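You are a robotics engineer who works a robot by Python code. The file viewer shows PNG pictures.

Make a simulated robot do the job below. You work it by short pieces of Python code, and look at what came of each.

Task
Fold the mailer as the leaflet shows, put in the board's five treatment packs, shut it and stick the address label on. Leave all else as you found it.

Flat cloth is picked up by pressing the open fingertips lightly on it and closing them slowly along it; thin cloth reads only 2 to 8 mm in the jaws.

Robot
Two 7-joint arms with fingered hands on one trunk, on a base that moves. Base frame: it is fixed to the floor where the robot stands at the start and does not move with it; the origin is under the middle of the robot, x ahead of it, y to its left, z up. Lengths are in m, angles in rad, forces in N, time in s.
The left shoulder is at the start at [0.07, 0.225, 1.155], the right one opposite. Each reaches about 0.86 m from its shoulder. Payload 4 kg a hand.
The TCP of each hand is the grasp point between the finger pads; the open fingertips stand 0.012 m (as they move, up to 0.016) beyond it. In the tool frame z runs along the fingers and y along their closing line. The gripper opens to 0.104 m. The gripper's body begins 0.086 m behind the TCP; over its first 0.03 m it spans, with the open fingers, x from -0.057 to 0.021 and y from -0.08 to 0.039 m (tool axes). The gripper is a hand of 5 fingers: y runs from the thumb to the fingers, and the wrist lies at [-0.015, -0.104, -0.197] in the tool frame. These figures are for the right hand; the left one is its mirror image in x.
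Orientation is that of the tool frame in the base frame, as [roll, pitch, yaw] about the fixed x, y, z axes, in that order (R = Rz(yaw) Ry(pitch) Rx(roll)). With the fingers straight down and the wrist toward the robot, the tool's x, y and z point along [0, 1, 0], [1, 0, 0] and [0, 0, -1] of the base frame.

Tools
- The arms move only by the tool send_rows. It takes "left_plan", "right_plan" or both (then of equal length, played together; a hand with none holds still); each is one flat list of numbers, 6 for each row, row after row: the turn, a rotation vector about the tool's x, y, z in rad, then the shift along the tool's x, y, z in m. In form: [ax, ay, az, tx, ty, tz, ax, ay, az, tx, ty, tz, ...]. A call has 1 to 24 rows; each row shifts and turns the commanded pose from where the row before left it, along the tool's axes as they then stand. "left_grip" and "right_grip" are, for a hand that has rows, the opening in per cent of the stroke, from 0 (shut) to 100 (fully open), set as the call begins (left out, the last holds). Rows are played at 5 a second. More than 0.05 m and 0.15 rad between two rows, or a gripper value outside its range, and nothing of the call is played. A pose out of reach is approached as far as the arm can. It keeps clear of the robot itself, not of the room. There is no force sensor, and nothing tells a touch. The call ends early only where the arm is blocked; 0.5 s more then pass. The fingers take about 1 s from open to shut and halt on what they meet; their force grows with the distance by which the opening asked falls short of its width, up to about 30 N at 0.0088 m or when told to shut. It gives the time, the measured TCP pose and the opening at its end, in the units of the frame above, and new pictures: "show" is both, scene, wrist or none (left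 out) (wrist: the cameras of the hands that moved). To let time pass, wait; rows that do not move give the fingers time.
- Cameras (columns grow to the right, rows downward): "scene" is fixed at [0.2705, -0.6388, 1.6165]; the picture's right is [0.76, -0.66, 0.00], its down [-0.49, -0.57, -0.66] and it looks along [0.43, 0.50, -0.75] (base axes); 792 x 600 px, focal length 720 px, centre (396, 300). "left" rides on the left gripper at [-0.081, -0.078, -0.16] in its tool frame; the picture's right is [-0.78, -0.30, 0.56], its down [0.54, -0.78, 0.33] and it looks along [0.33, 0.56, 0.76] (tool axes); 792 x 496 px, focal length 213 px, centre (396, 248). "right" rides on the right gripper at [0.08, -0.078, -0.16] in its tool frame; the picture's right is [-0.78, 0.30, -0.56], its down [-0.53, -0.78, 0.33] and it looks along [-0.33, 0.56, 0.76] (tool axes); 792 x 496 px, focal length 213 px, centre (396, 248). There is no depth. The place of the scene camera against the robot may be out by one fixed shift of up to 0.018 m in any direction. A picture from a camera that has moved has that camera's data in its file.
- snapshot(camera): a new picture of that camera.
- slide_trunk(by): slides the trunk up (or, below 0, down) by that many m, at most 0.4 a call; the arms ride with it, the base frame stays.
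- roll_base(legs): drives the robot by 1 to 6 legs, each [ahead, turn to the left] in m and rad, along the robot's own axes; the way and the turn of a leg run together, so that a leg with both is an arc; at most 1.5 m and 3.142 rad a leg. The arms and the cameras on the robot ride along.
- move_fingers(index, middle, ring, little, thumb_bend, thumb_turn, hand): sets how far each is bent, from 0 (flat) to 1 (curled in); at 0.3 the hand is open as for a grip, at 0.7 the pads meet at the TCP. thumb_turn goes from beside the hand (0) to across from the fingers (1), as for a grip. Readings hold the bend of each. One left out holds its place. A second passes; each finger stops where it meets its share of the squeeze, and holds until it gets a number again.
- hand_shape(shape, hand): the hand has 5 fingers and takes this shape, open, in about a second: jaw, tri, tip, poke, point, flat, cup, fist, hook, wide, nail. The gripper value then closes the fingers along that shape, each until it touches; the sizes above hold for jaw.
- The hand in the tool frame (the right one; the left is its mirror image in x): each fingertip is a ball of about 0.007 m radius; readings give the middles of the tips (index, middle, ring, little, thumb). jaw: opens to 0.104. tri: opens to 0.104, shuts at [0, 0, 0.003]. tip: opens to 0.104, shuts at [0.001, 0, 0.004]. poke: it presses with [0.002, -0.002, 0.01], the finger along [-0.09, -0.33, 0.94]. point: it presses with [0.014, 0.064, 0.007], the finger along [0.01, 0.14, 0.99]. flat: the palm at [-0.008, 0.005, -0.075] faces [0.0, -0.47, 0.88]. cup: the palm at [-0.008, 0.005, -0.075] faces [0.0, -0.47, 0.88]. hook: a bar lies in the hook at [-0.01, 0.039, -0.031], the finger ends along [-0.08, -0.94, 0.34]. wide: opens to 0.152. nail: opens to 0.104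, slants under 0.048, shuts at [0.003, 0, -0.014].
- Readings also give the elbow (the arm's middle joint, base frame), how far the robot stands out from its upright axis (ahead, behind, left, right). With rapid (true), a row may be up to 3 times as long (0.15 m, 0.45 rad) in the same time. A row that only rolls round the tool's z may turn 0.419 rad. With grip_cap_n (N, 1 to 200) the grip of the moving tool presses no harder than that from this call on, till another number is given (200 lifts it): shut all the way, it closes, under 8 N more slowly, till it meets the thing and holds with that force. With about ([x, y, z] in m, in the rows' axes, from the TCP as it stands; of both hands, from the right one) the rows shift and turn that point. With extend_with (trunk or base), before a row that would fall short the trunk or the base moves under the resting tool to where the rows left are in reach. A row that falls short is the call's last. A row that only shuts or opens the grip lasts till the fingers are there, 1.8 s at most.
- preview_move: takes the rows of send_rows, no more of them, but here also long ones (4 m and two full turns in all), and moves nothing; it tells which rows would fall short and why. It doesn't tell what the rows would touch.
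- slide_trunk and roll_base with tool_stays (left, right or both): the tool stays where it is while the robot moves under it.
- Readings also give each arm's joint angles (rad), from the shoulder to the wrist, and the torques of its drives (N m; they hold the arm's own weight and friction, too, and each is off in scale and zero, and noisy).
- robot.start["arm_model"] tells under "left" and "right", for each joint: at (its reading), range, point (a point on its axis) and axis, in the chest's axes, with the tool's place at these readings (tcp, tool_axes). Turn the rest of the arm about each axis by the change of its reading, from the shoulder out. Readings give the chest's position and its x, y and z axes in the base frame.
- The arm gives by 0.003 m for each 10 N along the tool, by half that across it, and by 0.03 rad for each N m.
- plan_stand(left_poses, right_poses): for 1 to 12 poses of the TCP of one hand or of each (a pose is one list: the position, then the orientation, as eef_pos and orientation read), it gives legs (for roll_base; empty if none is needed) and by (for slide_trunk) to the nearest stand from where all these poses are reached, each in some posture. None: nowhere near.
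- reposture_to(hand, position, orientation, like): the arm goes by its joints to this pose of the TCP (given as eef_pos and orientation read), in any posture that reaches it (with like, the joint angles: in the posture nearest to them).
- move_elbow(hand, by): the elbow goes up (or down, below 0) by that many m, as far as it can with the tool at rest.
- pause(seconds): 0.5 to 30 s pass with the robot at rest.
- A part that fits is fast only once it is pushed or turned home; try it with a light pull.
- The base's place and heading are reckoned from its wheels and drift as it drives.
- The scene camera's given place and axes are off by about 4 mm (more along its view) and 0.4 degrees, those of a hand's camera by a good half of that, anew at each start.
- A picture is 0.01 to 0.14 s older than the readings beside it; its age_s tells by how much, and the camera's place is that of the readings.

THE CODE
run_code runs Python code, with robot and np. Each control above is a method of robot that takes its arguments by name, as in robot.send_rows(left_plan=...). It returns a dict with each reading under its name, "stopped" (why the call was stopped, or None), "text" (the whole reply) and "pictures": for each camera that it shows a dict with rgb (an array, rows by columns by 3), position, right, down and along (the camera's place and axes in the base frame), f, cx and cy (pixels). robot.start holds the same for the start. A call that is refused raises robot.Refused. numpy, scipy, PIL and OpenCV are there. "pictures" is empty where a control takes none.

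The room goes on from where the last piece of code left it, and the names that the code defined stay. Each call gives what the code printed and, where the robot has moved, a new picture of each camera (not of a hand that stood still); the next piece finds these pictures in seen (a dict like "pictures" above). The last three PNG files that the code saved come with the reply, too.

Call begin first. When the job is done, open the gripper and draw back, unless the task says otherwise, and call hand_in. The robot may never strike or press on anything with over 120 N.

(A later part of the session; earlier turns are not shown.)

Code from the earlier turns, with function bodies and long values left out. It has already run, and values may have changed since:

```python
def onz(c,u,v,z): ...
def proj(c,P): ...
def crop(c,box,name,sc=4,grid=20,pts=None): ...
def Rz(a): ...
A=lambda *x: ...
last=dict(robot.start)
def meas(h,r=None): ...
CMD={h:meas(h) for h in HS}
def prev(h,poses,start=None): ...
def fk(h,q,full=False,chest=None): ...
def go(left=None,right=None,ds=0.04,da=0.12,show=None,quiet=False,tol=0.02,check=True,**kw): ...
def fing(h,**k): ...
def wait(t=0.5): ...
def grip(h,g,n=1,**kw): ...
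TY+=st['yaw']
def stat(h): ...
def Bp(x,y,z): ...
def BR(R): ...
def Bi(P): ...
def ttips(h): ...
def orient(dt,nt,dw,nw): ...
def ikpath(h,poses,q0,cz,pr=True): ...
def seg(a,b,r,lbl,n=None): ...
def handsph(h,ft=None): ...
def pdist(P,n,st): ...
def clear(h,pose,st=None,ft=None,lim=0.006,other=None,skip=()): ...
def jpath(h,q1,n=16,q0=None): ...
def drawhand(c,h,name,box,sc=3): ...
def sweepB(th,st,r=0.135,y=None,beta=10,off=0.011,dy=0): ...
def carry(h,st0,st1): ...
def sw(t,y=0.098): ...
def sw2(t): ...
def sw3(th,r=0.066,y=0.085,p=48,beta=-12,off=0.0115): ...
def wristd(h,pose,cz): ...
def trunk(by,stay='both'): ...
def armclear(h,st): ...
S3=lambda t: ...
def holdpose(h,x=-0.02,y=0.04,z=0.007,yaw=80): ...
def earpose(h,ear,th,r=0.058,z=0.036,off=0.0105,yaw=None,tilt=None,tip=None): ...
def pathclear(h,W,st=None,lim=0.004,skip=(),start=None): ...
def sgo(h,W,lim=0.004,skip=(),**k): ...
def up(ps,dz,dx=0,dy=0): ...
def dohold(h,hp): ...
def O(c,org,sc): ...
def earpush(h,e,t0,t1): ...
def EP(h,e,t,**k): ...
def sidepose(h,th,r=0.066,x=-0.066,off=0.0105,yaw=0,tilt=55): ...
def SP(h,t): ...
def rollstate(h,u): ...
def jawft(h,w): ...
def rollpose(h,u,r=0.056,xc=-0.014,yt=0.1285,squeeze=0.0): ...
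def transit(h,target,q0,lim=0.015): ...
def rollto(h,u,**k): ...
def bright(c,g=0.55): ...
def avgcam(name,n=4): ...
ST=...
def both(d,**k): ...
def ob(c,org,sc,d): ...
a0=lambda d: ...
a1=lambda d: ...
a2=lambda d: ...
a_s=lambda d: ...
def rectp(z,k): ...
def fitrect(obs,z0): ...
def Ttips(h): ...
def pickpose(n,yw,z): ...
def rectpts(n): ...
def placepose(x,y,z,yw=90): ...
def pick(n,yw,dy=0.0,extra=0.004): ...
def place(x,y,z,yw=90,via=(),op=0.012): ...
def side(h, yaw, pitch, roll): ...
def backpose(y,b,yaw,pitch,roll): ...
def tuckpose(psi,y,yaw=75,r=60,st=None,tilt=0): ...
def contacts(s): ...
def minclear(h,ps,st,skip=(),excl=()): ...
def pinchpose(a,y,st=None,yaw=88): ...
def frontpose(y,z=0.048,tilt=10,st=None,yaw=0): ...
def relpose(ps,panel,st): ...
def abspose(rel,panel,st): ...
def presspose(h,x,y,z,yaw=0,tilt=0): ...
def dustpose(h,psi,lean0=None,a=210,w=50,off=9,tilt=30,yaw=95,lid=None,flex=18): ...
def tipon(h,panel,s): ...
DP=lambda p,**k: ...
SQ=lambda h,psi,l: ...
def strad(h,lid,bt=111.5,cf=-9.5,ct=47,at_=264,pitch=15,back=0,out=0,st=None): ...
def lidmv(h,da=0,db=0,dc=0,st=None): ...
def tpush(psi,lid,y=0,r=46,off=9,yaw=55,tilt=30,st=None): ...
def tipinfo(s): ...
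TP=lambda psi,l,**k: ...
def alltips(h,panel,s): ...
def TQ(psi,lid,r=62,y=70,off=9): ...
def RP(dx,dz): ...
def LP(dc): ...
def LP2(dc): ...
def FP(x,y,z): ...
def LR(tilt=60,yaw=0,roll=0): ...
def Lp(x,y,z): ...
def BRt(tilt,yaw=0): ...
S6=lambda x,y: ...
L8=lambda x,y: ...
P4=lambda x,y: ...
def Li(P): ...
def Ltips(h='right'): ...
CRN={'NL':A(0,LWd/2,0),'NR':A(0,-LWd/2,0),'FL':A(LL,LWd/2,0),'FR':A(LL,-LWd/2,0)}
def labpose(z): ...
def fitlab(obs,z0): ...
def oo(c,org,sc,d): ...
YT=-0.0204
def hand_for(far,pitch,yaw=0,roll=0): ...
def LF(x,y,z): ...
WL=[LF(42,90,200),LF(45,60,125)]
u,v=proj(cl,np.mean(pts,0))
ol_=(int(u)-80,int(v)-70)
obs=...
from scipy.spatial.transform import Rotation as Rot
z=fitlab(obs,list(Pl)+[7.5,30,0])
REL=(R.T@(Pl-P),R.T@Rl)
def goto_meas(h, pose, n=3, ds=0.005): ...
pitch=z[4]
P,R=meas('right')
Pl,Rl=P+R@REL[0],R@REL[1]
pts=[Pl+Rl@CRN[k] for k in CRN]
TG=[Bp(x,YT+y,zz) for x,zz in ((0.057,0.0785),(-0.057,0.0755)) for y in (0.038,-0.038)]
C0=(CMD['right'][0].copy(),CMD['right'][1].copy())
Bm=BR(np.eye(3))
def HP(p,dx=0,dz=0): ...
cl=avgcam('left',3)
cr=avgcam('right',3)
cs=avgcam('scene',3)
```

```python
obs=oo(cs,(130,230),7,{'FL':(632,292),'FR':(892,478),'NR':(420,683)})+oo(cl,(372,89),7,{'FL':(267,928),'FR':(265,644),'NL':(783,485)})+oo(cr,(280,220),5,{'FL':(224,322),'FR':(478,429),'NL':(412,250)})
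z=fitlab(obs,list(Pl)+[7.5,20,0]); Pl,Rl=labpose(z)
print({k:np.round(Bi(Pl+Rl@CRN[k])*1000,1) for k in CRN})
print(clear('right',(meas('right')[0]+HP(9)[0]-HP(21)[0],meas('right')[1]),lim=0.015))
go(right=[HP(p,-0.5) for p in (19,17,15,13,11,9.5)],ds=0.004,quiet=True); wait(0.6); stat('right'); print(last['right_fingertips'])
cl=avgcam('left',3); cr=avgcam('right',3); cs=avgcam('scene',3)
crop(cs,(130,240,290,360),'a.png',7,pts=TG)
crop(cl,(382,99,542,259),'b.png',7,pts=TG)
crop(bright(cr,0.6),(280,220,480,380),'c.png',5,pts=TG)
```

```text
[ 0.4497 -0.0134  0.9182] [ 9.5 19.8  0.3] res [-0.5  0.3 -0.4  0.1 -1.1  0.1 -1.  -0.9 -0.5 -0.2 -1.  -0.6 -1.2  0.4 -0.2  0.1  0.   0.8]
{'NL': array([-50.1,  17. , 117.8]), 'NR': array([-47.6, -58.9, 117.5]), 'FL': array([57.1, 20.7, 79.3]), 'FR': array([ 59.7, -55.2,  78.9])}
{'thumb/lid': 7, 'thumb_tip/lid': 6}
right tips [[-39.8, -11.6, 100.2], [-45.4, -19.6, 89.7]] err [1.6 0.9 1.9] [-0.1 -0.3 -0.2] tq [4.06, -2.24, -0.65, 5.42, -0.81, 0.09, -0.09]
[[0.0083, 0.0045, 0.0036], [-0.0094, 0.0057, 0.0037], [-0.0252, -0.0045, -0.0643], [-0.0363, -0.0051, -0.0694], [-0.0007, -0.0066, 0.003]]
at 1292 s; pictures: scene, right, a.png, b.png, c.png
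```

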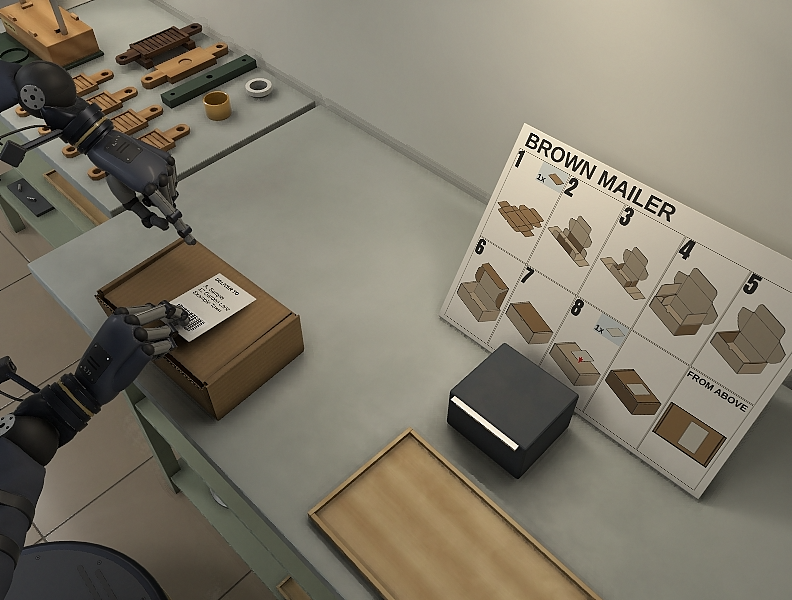

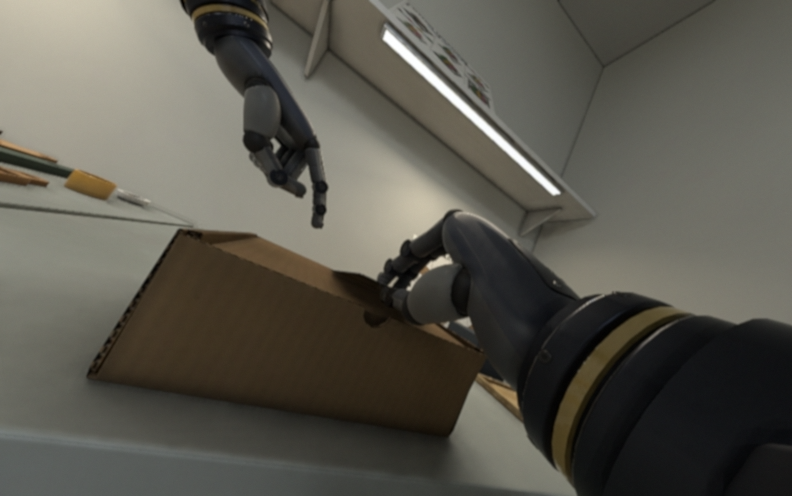

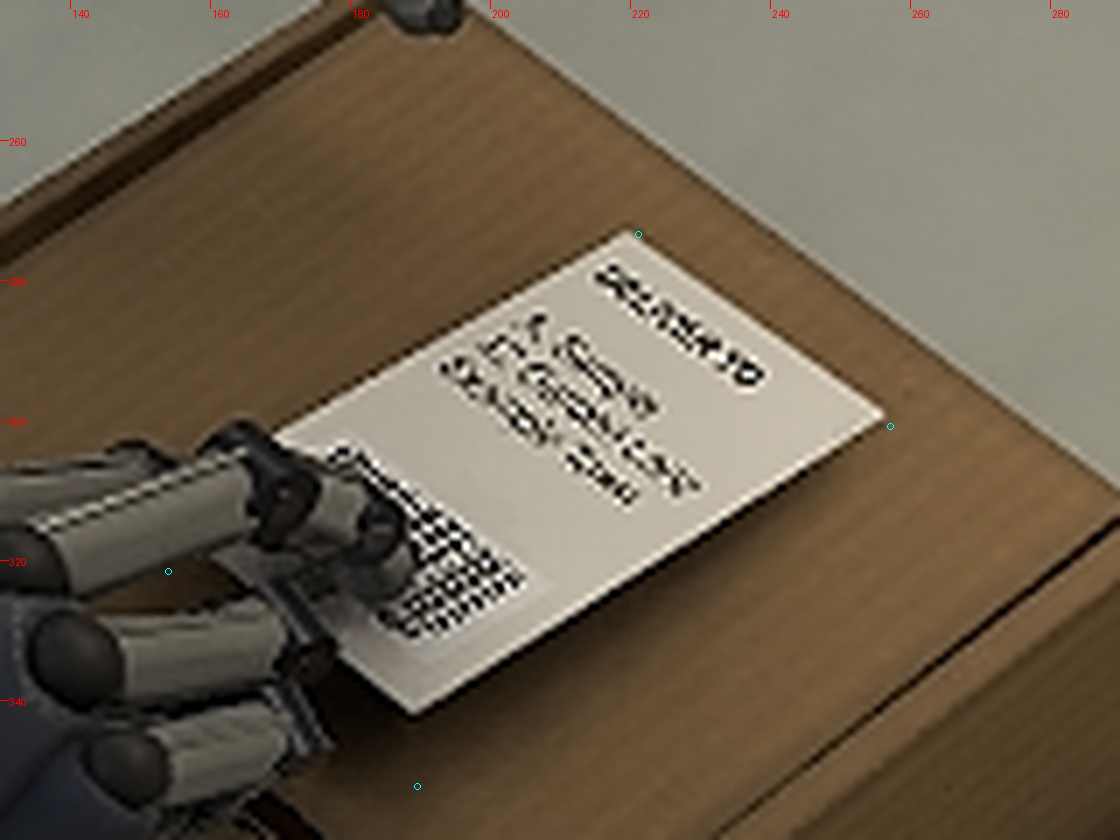

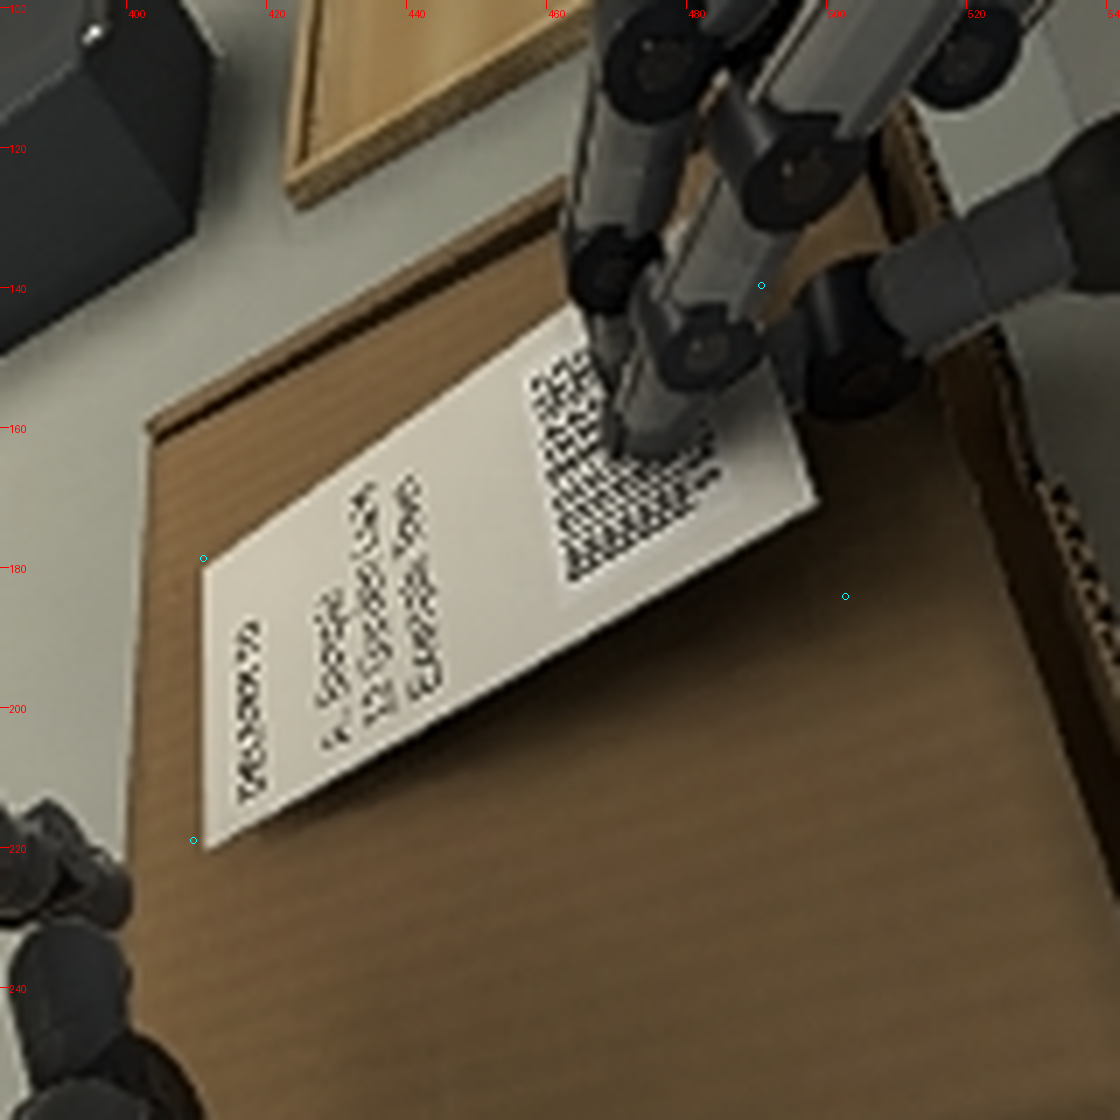

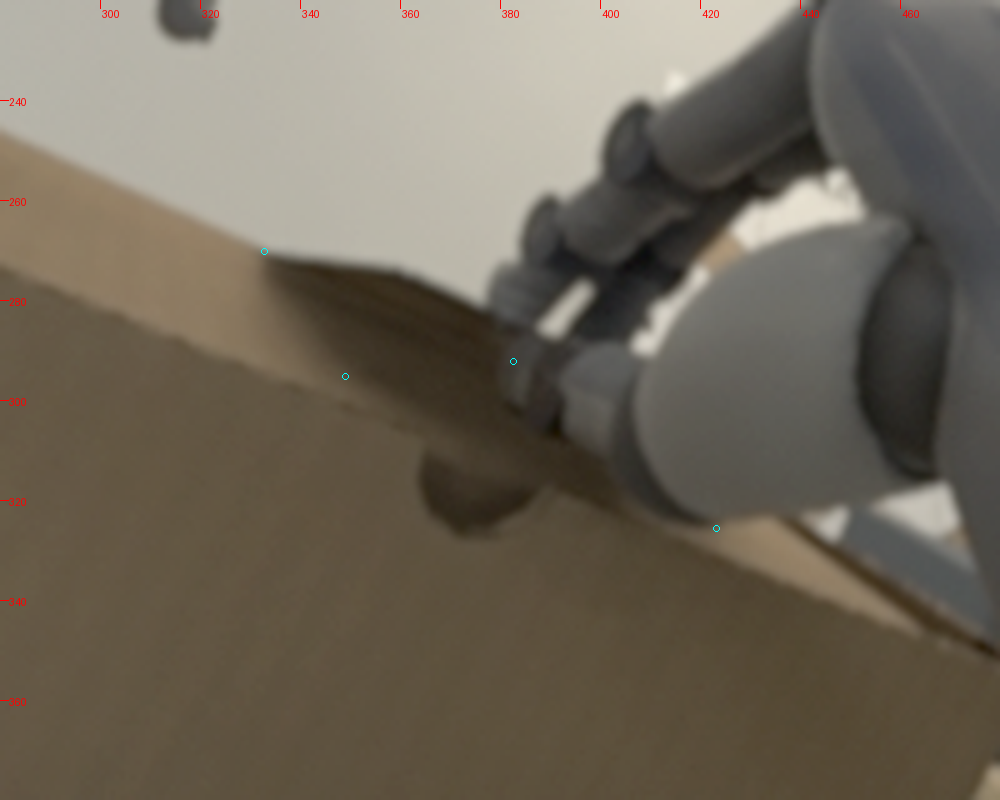

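```python
obs=oo(cs,(130,240),7,{'FL':(627,229),'FR':(887,415),'NR':(412,716)})+oo(cl,(382,99),7,{'FL':(205,852),'FR':(203,571),'NL':(822,504)})
z=fitlab(obs,list(Pl)+[7.5,10,0]); Pl,Rl=labpose(z)
CB={k:Bi(Pl+Rl@CRN[k])*1000 for k in CRN}
print({k:np.round(v,1) for k,v in CB.items()}); print('yaw err',z[3]-TY-ST['yaw'])
# scene-only, far edge on the lid: compare with the lid's own corners in the same picture
for k,(x,y) in {'FL':(627,229),'FR':(887,415)}.items(): print(k,np.round(Bi(onz(cs,130+x/7,240+y/7,Bp(0,0,0.079)[2]))*1000,1))
for k,(x,y) in {'FL':(205,852),'FR':(203,571),'backR':(148,428),'backedge':(126,860)}.items(): print(k,np.round(Bi(onz(cl,382+x/7,99+y/7,Bp(0,0,0.079)[2]))*1000,1))
for k,(x,y) in {'b1':(470,3),'b2':(1118,487)}.items(): print(k,np.round(Bi(onz(cs,130+x/7,240+y/7,Bp(0,0,0.079)[2]))*1000,1))
```

```text
[ 0.4424 -0.0151  0.8945] [ 9.7  7.9 -0.4] res [-0.7  0.8 -0.4  0.  -0.2  0.6 -0.2 -0.  -0.6 -0.1 -0.8  0.1]
{'NL': array([-57.8,  16.2,  93.7]), 'NR': array([-54.7, -59.7,  94.3]), 'FL': array([55.1, 20.6, 77.9]), 'FR': array([ 58.1, -55.3,  78.5])}
yaw err 2.224830324735554
FL [56.2 20.2 79. ]
FR [ 58.3 -56.1  79. ]
FL [54.  21.8 79. ]
FR [ 56.6 -53.9  79. ]
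backR [  74.  -112.8   79. ]
backedge [72.5 16.2 79. ]
b1 [75.7 95.4 79. ]
b2 [  75.7 -102.8   79. ]
at 1292 s; pictures: none, as the robot has not moved
```

```python
P,R=meas('right'); cen=Bp(0.0,-0.0195,0.086)
Pn=cen+Rz(-2.0)@(P-cen); Rn=Rz(-2.0)@R
dP=Pn-P
go(right=(CMD['right'][0]+dP,Rz(-2.0)@CMD['right'][1]),ds=0.001,da=0.008,quiet=True); wait(0.6)
print('resid',np.round((meas('right')[0]-Pn)*1000,1)); stat('right')
sgo('left',[LF(44,-20,118),LF(44,-20,104)]); wait(0.6); stat('left'); stat('right')
cl=avgcam('left',3); cr=avgcam('right',3); cs=avgcam('scene',3)
crop(cs,(130,240,290,360),'a.png',7,pts=TG)
crop(cl,(370,150,570,330),'b.png',6,pts=TG)
```

```text
resid [ 0.1  0.3 -0.2]
right tips [[-38.8, -8.9, 99.9], [-45.7, -17.2, 89.6]] err [1.7 1.2 1.7] [ 0.2 -0.1 -0. ] tq [4.32, -1.96, -0.82, 5.29, -0.84, 0.07, -0.11]
left tips [[44.1, -19.2, 99.2], [27.5, 14.0, 121.8]] err [-0.1  0.6 -4.6] [ 0.1 -0.2 -0.1] tq [14.86, 2.79, 5.75, 4.53, -0.05, 1.03, -0.02]
right tips [[-38.6, -9.1, 100.1], [-45.4, -17.4, 89.8]] err [2.  1.  1.9] [ 0.2 -0.1 -0. ] tq [4.18, -2.47, -0.83, 5.33, -0.83, 0.07, -0.1]
at 1296 s; pictures: scene, left, a.png, b.png
```

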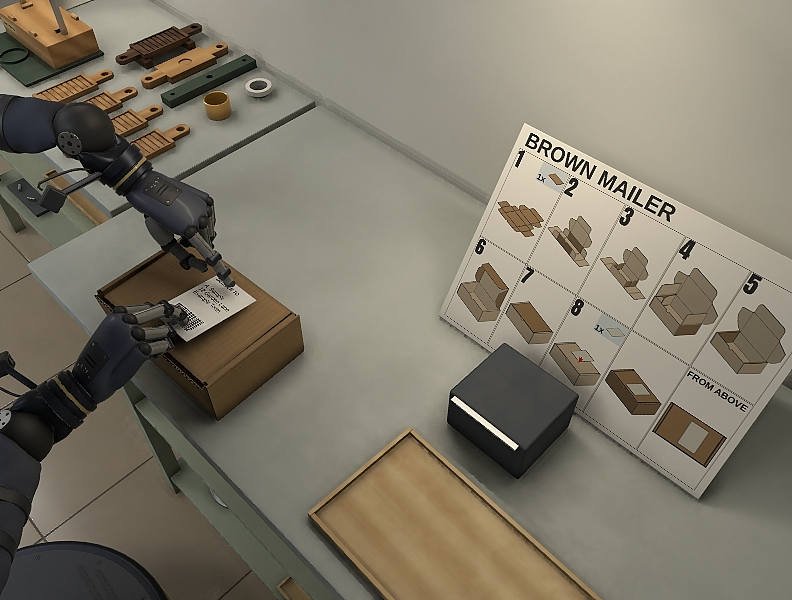

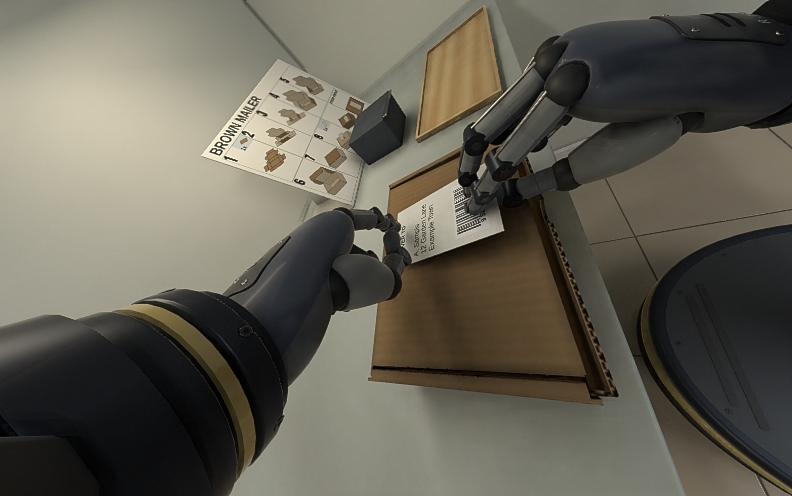

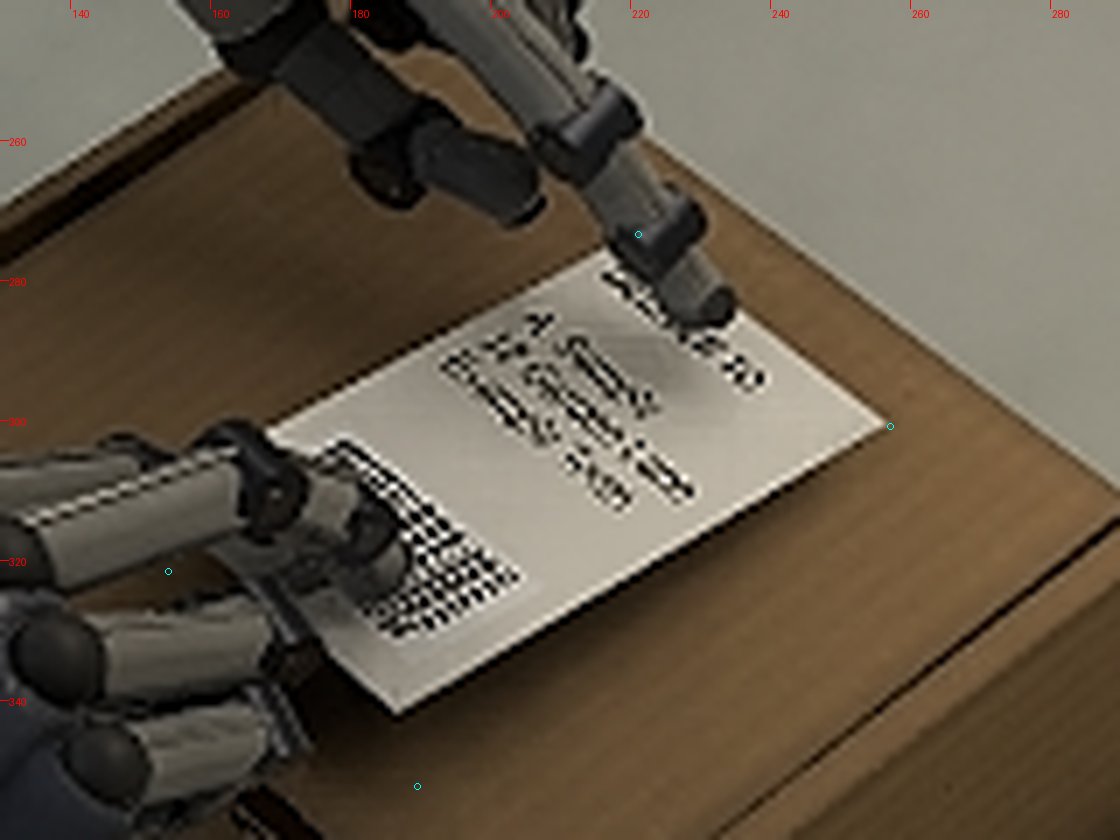

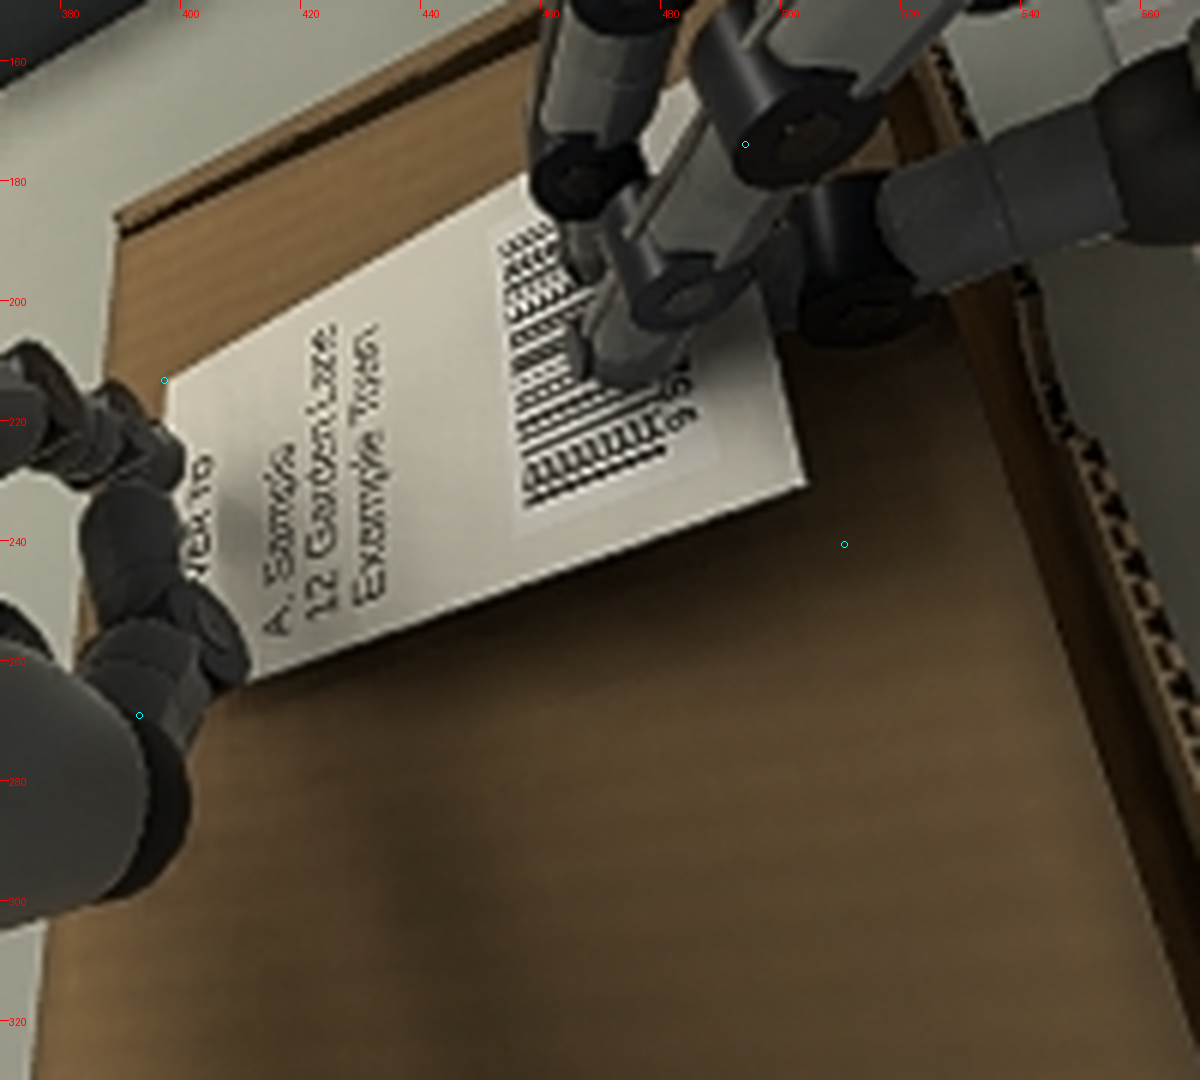

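```python
print(last['right_bend'])
b=last['right_bend']
bi,bm=(b['index'],b['middle']) if isinstance(b,dict) else b[:2]
fing('right',index=max(0.3,bi-0.10),middle=max(0.3,bm-0.10)); wait(0.5); stat('right'); print(last['right_fingertips'],last['right_bend'])
cl=avgcam('left',3)
crop(cl,(370,150,570,330),'a.png',6,pts=TG)
C1=(CMD['right'][0].copy(),CMD['right'][1].copy())
def HB(dx,dz=0): return (C1[0]+Bm@A(dx,0,dz)/1000,C1[1])
go(right=HB(-3.5),ds=0.002,quiet=True); wait(0.6); stat('right')
cl=avgcam('left',3); cs=avgcam('scene',3)
crop(cl,(370,150,570,330),'b.png',6,pts=TG)
crop(cs,(130,240,290,360),'c.png',7,pts=TG)
```

```text
[0.7, 0.7, 1.0, 1.0, 0.7, 1.0]
right tips [[-35.4, -10.6, 108.2], [-45.4, -17.5, 89.8]] err [2.  0.9 1.9] [ 0.2 -0.1 -0. ] tq [4.4, -2.43, -0.66, 5.39, -0.92, 0.08, -0.08]
[[0.0089, 0.0133, 0.0035], [-0.0108, 0.0159, 0.0033], [-0.0252, -0.0045, -0.0643], [-0.0359, -0.0063, -0.0702], [-0.0003, -0.0068, 0.0026]] [0.65, 0.64, 1.0, 1.0, 0.71, 1.0]
right tips [[-35.3, -12.8, 115.0], [-48.4, -16.4, 90.9]] err [2.5 2.  3. ] [ 0.2 -0.2  0. ] tq [4.36, -2.25, -0.71, 5.42, -0.94, 0.11, -0.1]
at 1299 s; pictures: scene, right, a.png, b.png, c.png
```

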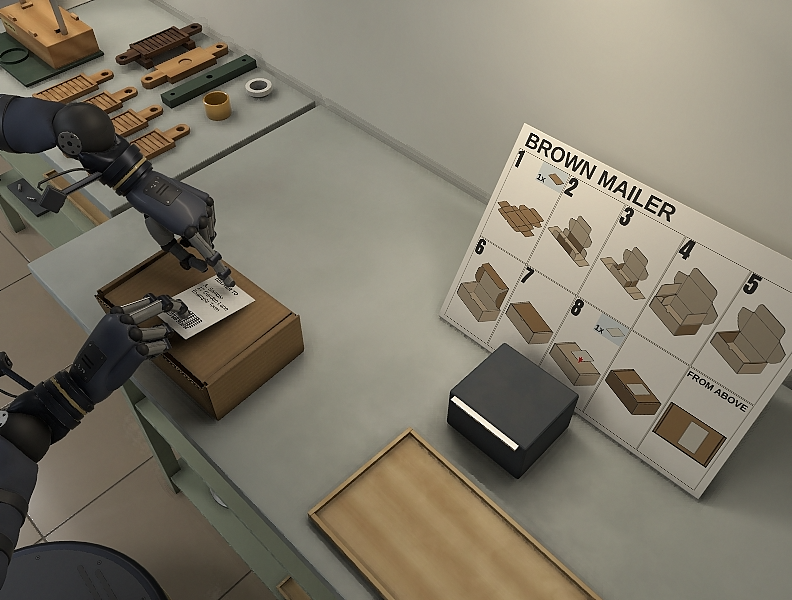

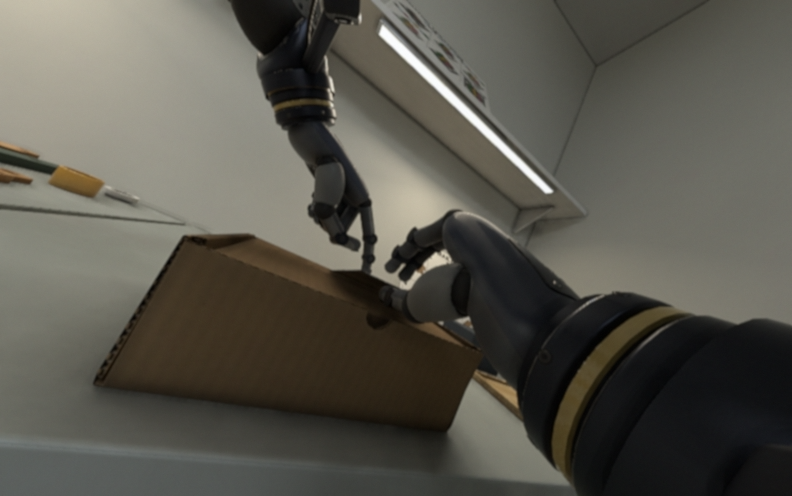

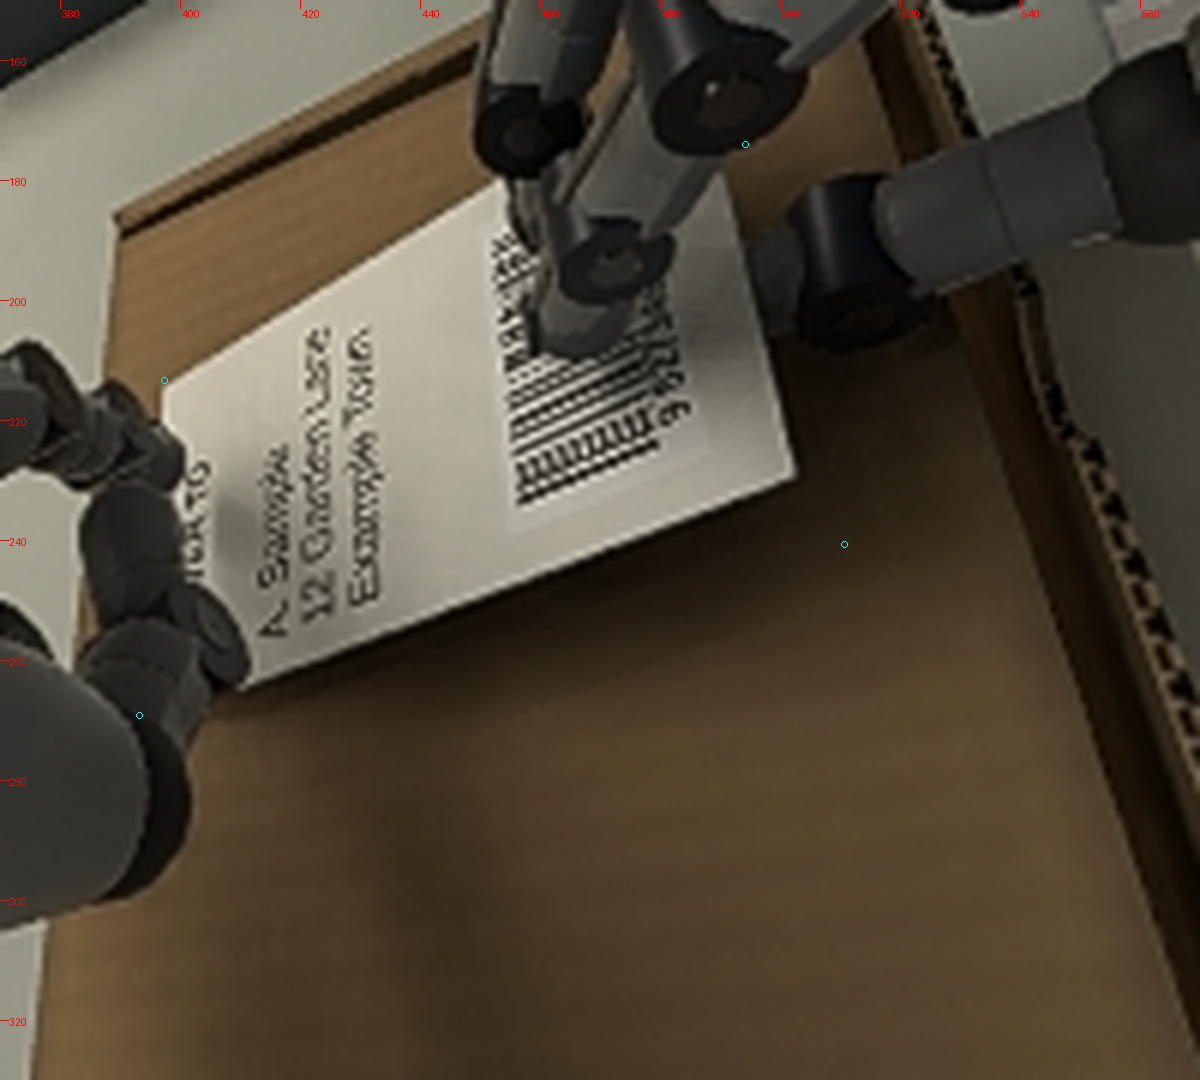

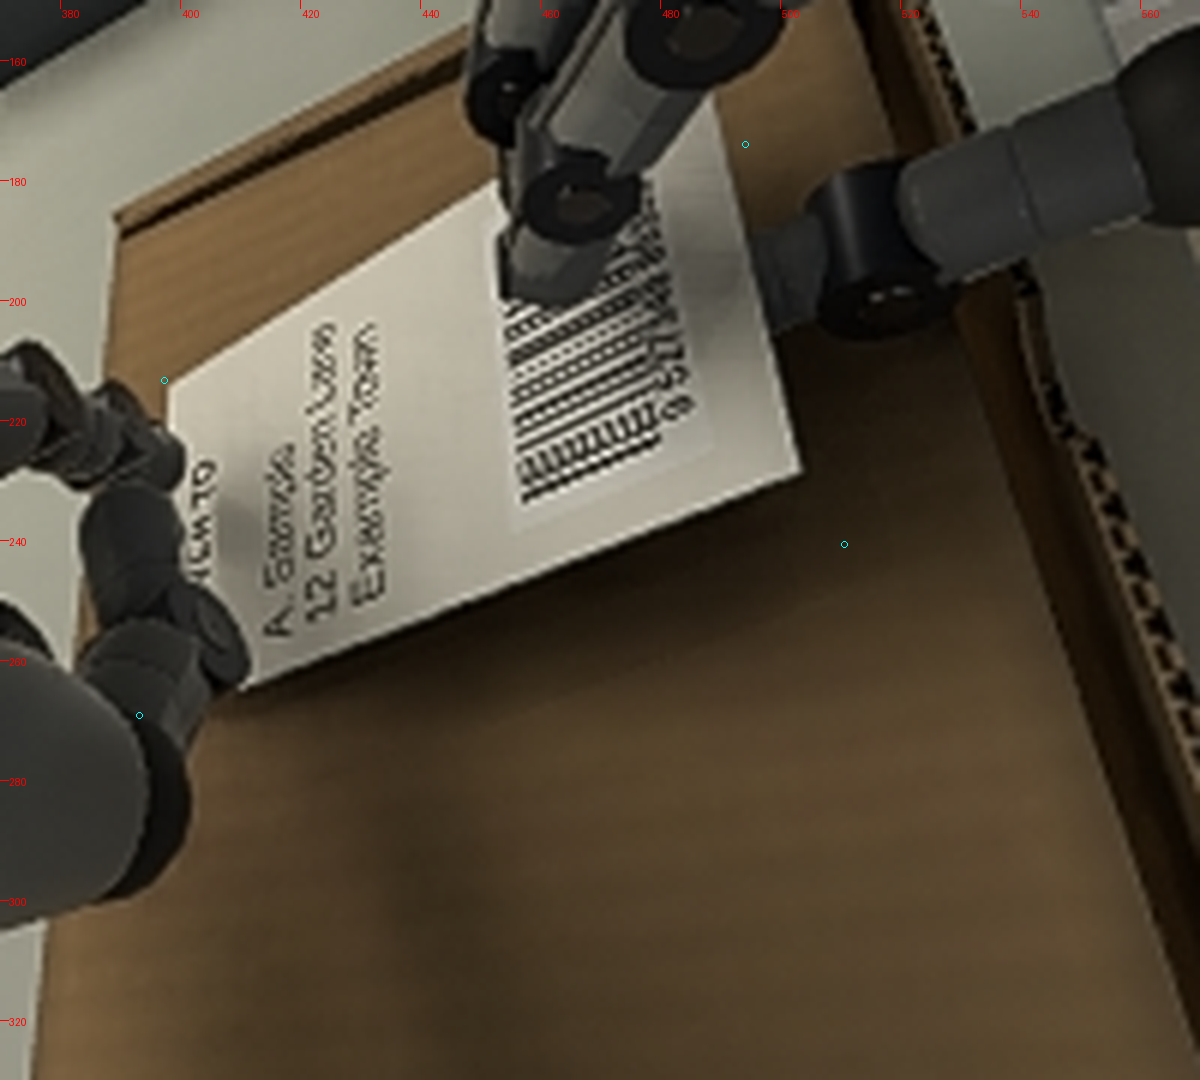

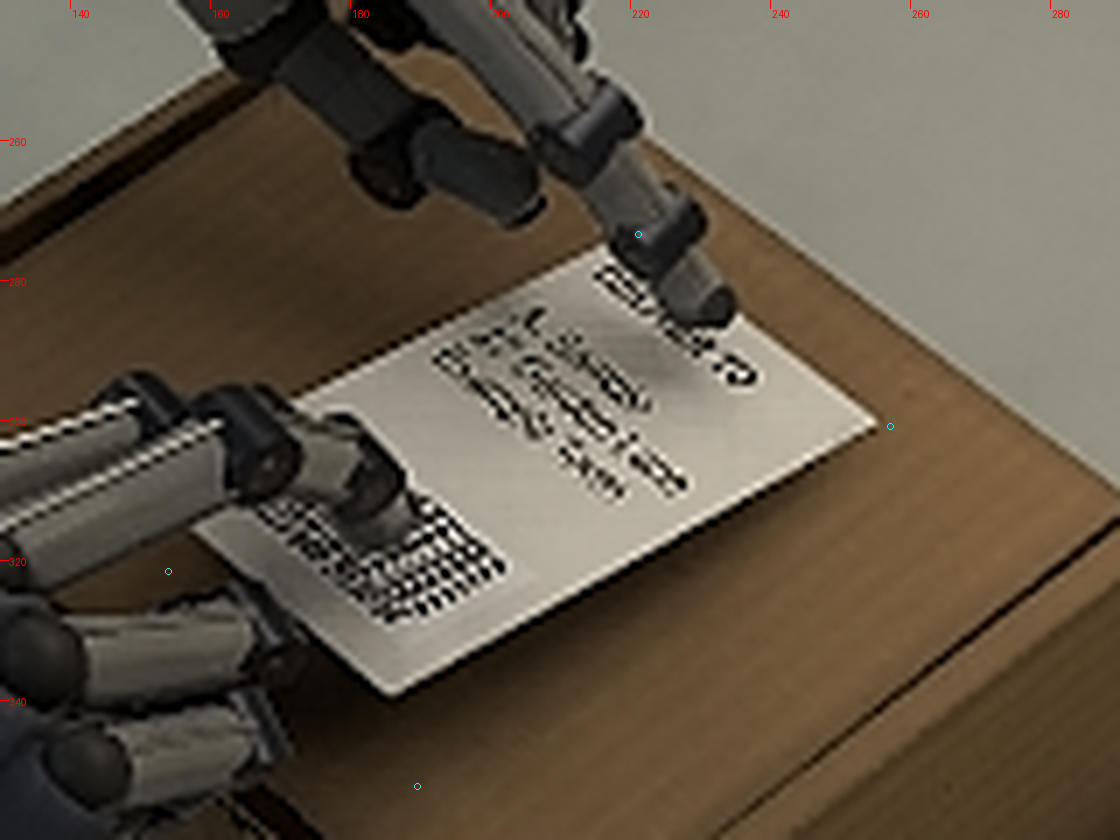

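```python
go(right=[HB(-30,0),HB(-45,6)],ds=0.03,quiet=True); wait(1.0); stat('right')
cl=avgcam('left',3); cs=avgcam('scene',3); cr=avgcam('right',3)
crop(cl,(370,150,570,330),'b.png',6,pts=TG)
crop(cs,(130,240,290,360),'c.png',7,pts=TG)
crop(bright(cr,0.6),(280,220,480,380),'a.png',5,pts=TG)
```

```text
right tips [[-74.0, -12.3, 120.2], [-87.2, -15.9, 96.1]] err [5.2 2.6 2.2] [ 0.1 -0.2 -0.1] tq [2.71, -2.46, -1.14, 5.36, -0.93, 0.1, -0.08]
at 1301 s; pictures: scene, right, b.png, c.png, a.png
```

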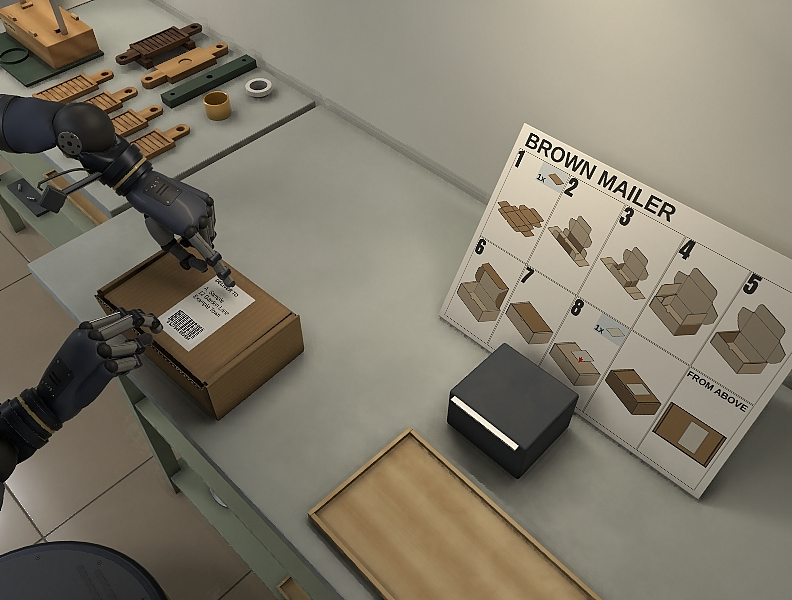

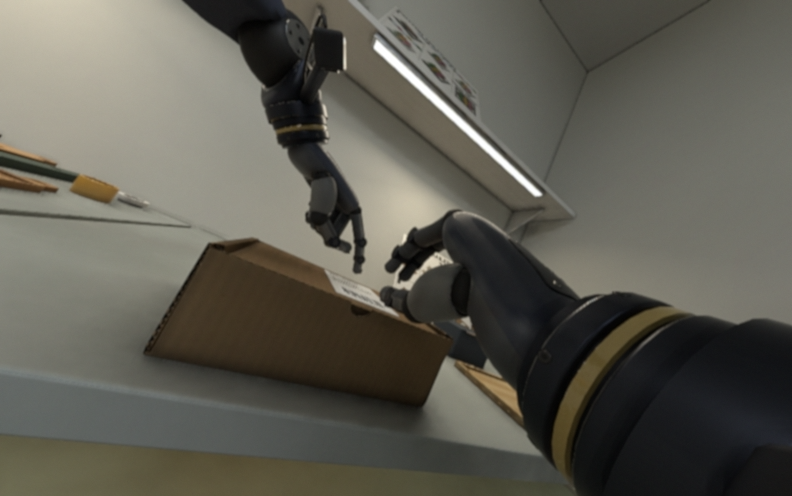

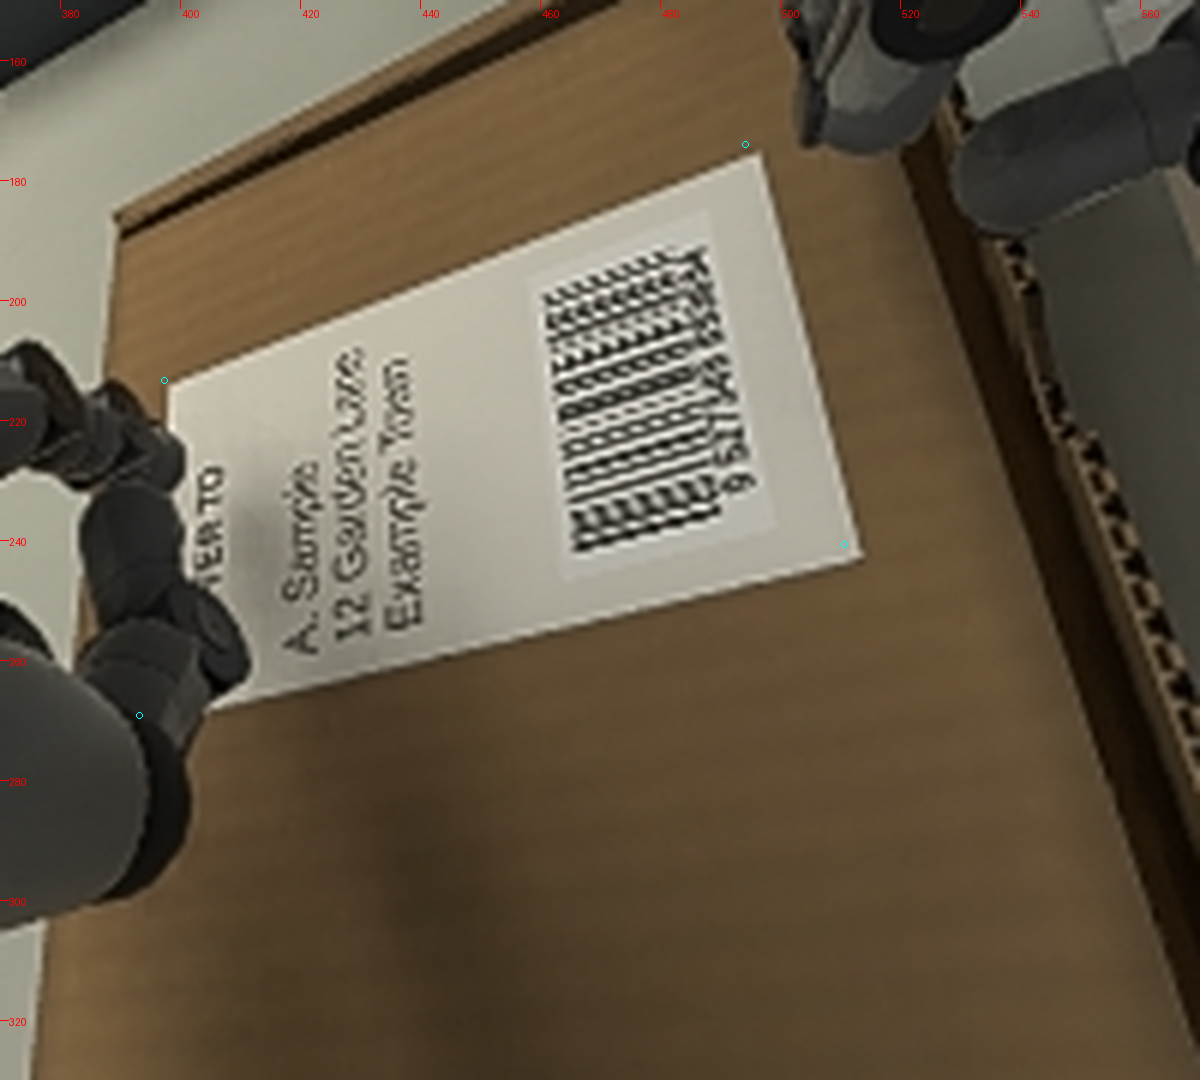

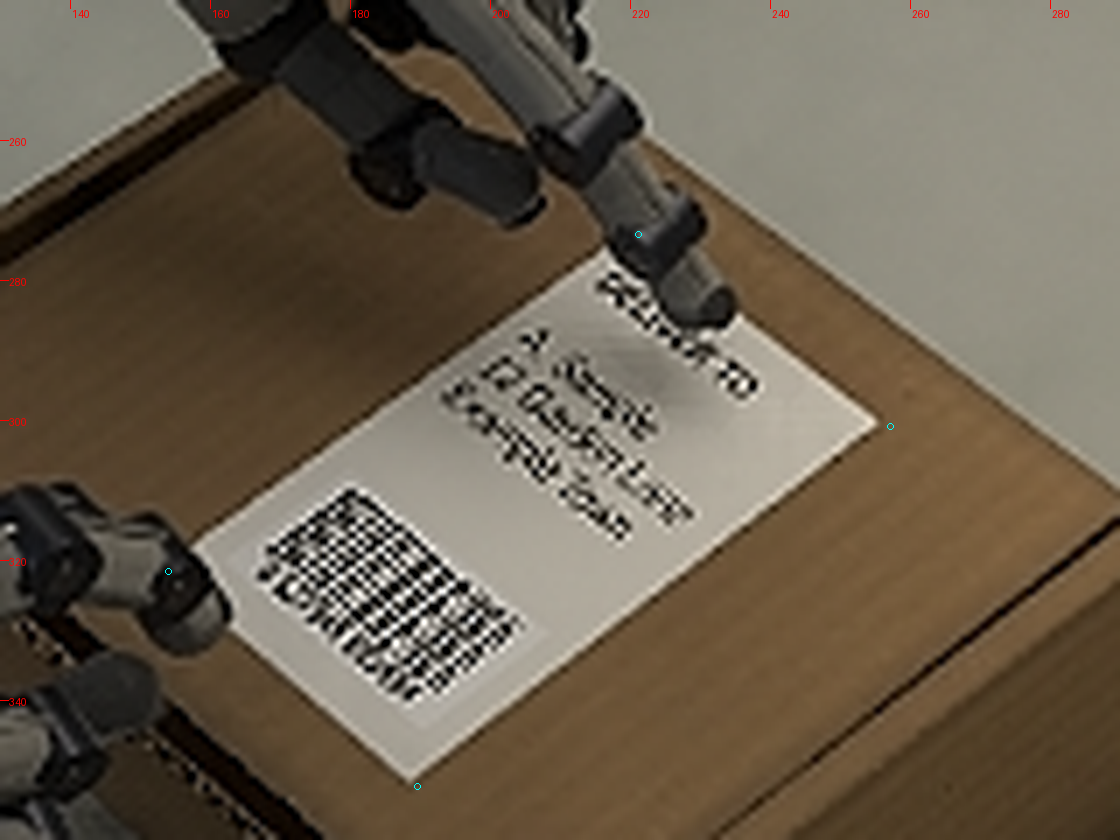

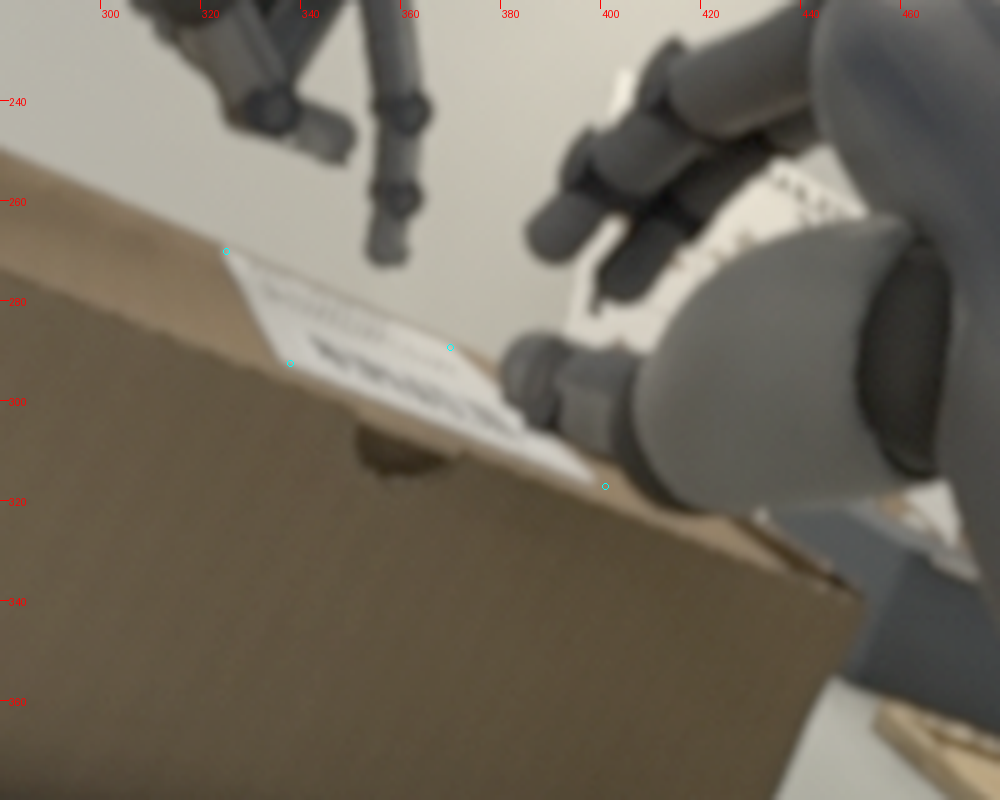

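```python
W=[HB(-50,40),(Bp(-0.09,-0.17,0.19),C1[1]),(Bp(-0.06,-0.27,0.20),LR(50,yaw=15))]
print(prev('right',W)); sgo('right',W); wait(0.5)
def jac_force(h,tq0):
    q=np.array(last[h+'_joint angles']); t=np.array(last[h+'_fingertips'][0])
    def tip(q):
        r=fk(h,q); return r[0]+r[1]@t
    J=np.array([(tip(q+1e-4*e)-tip(q))/1e-4 for e in np.eye(7)]).T
    dt=np.array(last[h+'_joint torques'])-tq0
    w=np.array([.3,.3,.4,.6,2,2,2])
    return np.linalg.lstsq(J.T*w[:,None],dt*w,rcond=None)[0]
def presslabel(x,y,Fmax=7,hold=1.5,zmin=80):
    go(left=[LF(x,y,104),LF(x,y,97)],ds=0.015,quiet=True); wait(0.6)
    tq0=np.array(last['left_joint torques']); zc=97
    log=[]
    while True:
        zc-=2; go(left=LF(x,y,zc),quiet=True,check=False); wait(0.5)
        F=jac_force('left',tq0); tz=ttips('left')[0]
        log.append((zc,tz[2],round(-F[2],1)))
        if -F[2]>Fmax or zc<=zmin: break
    wait(hold); print((x,y),'tip',ttips('left')[0],'log',[(a,float(b),float(c)) for a,b,c in log],'F',np.round(jac_force('left',tq0),1))
    go(left=[LF(x,y,zc+6),LF(x,y,104)],ds=0.01,quiet=True)
presslabel(0,-20,zmin=82)
wait(0.5)
cl=avgcam('left',3); cs=avgcam('scene',3)
crop(cs,(130,240,290,360),'c.png',7,pts=TG)
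```

```text
every row is in reach
right fingertips at the last pose, as now bent (base frame): [[0.486, -0.249, 1.016], [0.492, -0.265, 1.016], [0.433, -0.3, 1.041], [0.431, -0.313, 1.043], [0.471, -0.26, 0.996]]
(0, -20) tip [ -0.5 -17.4  84.5] log [(95, 91.0, 0.5), (93, 89.1, -0.6), (91, 88.1, 0.1), (89, 85.8, 0.3), (87, 85.1, 2.0), (85, 82.9, 2.9), (83, 82.6, 4.4), (81, 84.0, 8.1)] F [ 0.5 -1.5 -8.3]
at 1318 s; pictures: scene, right, left, c.png
```

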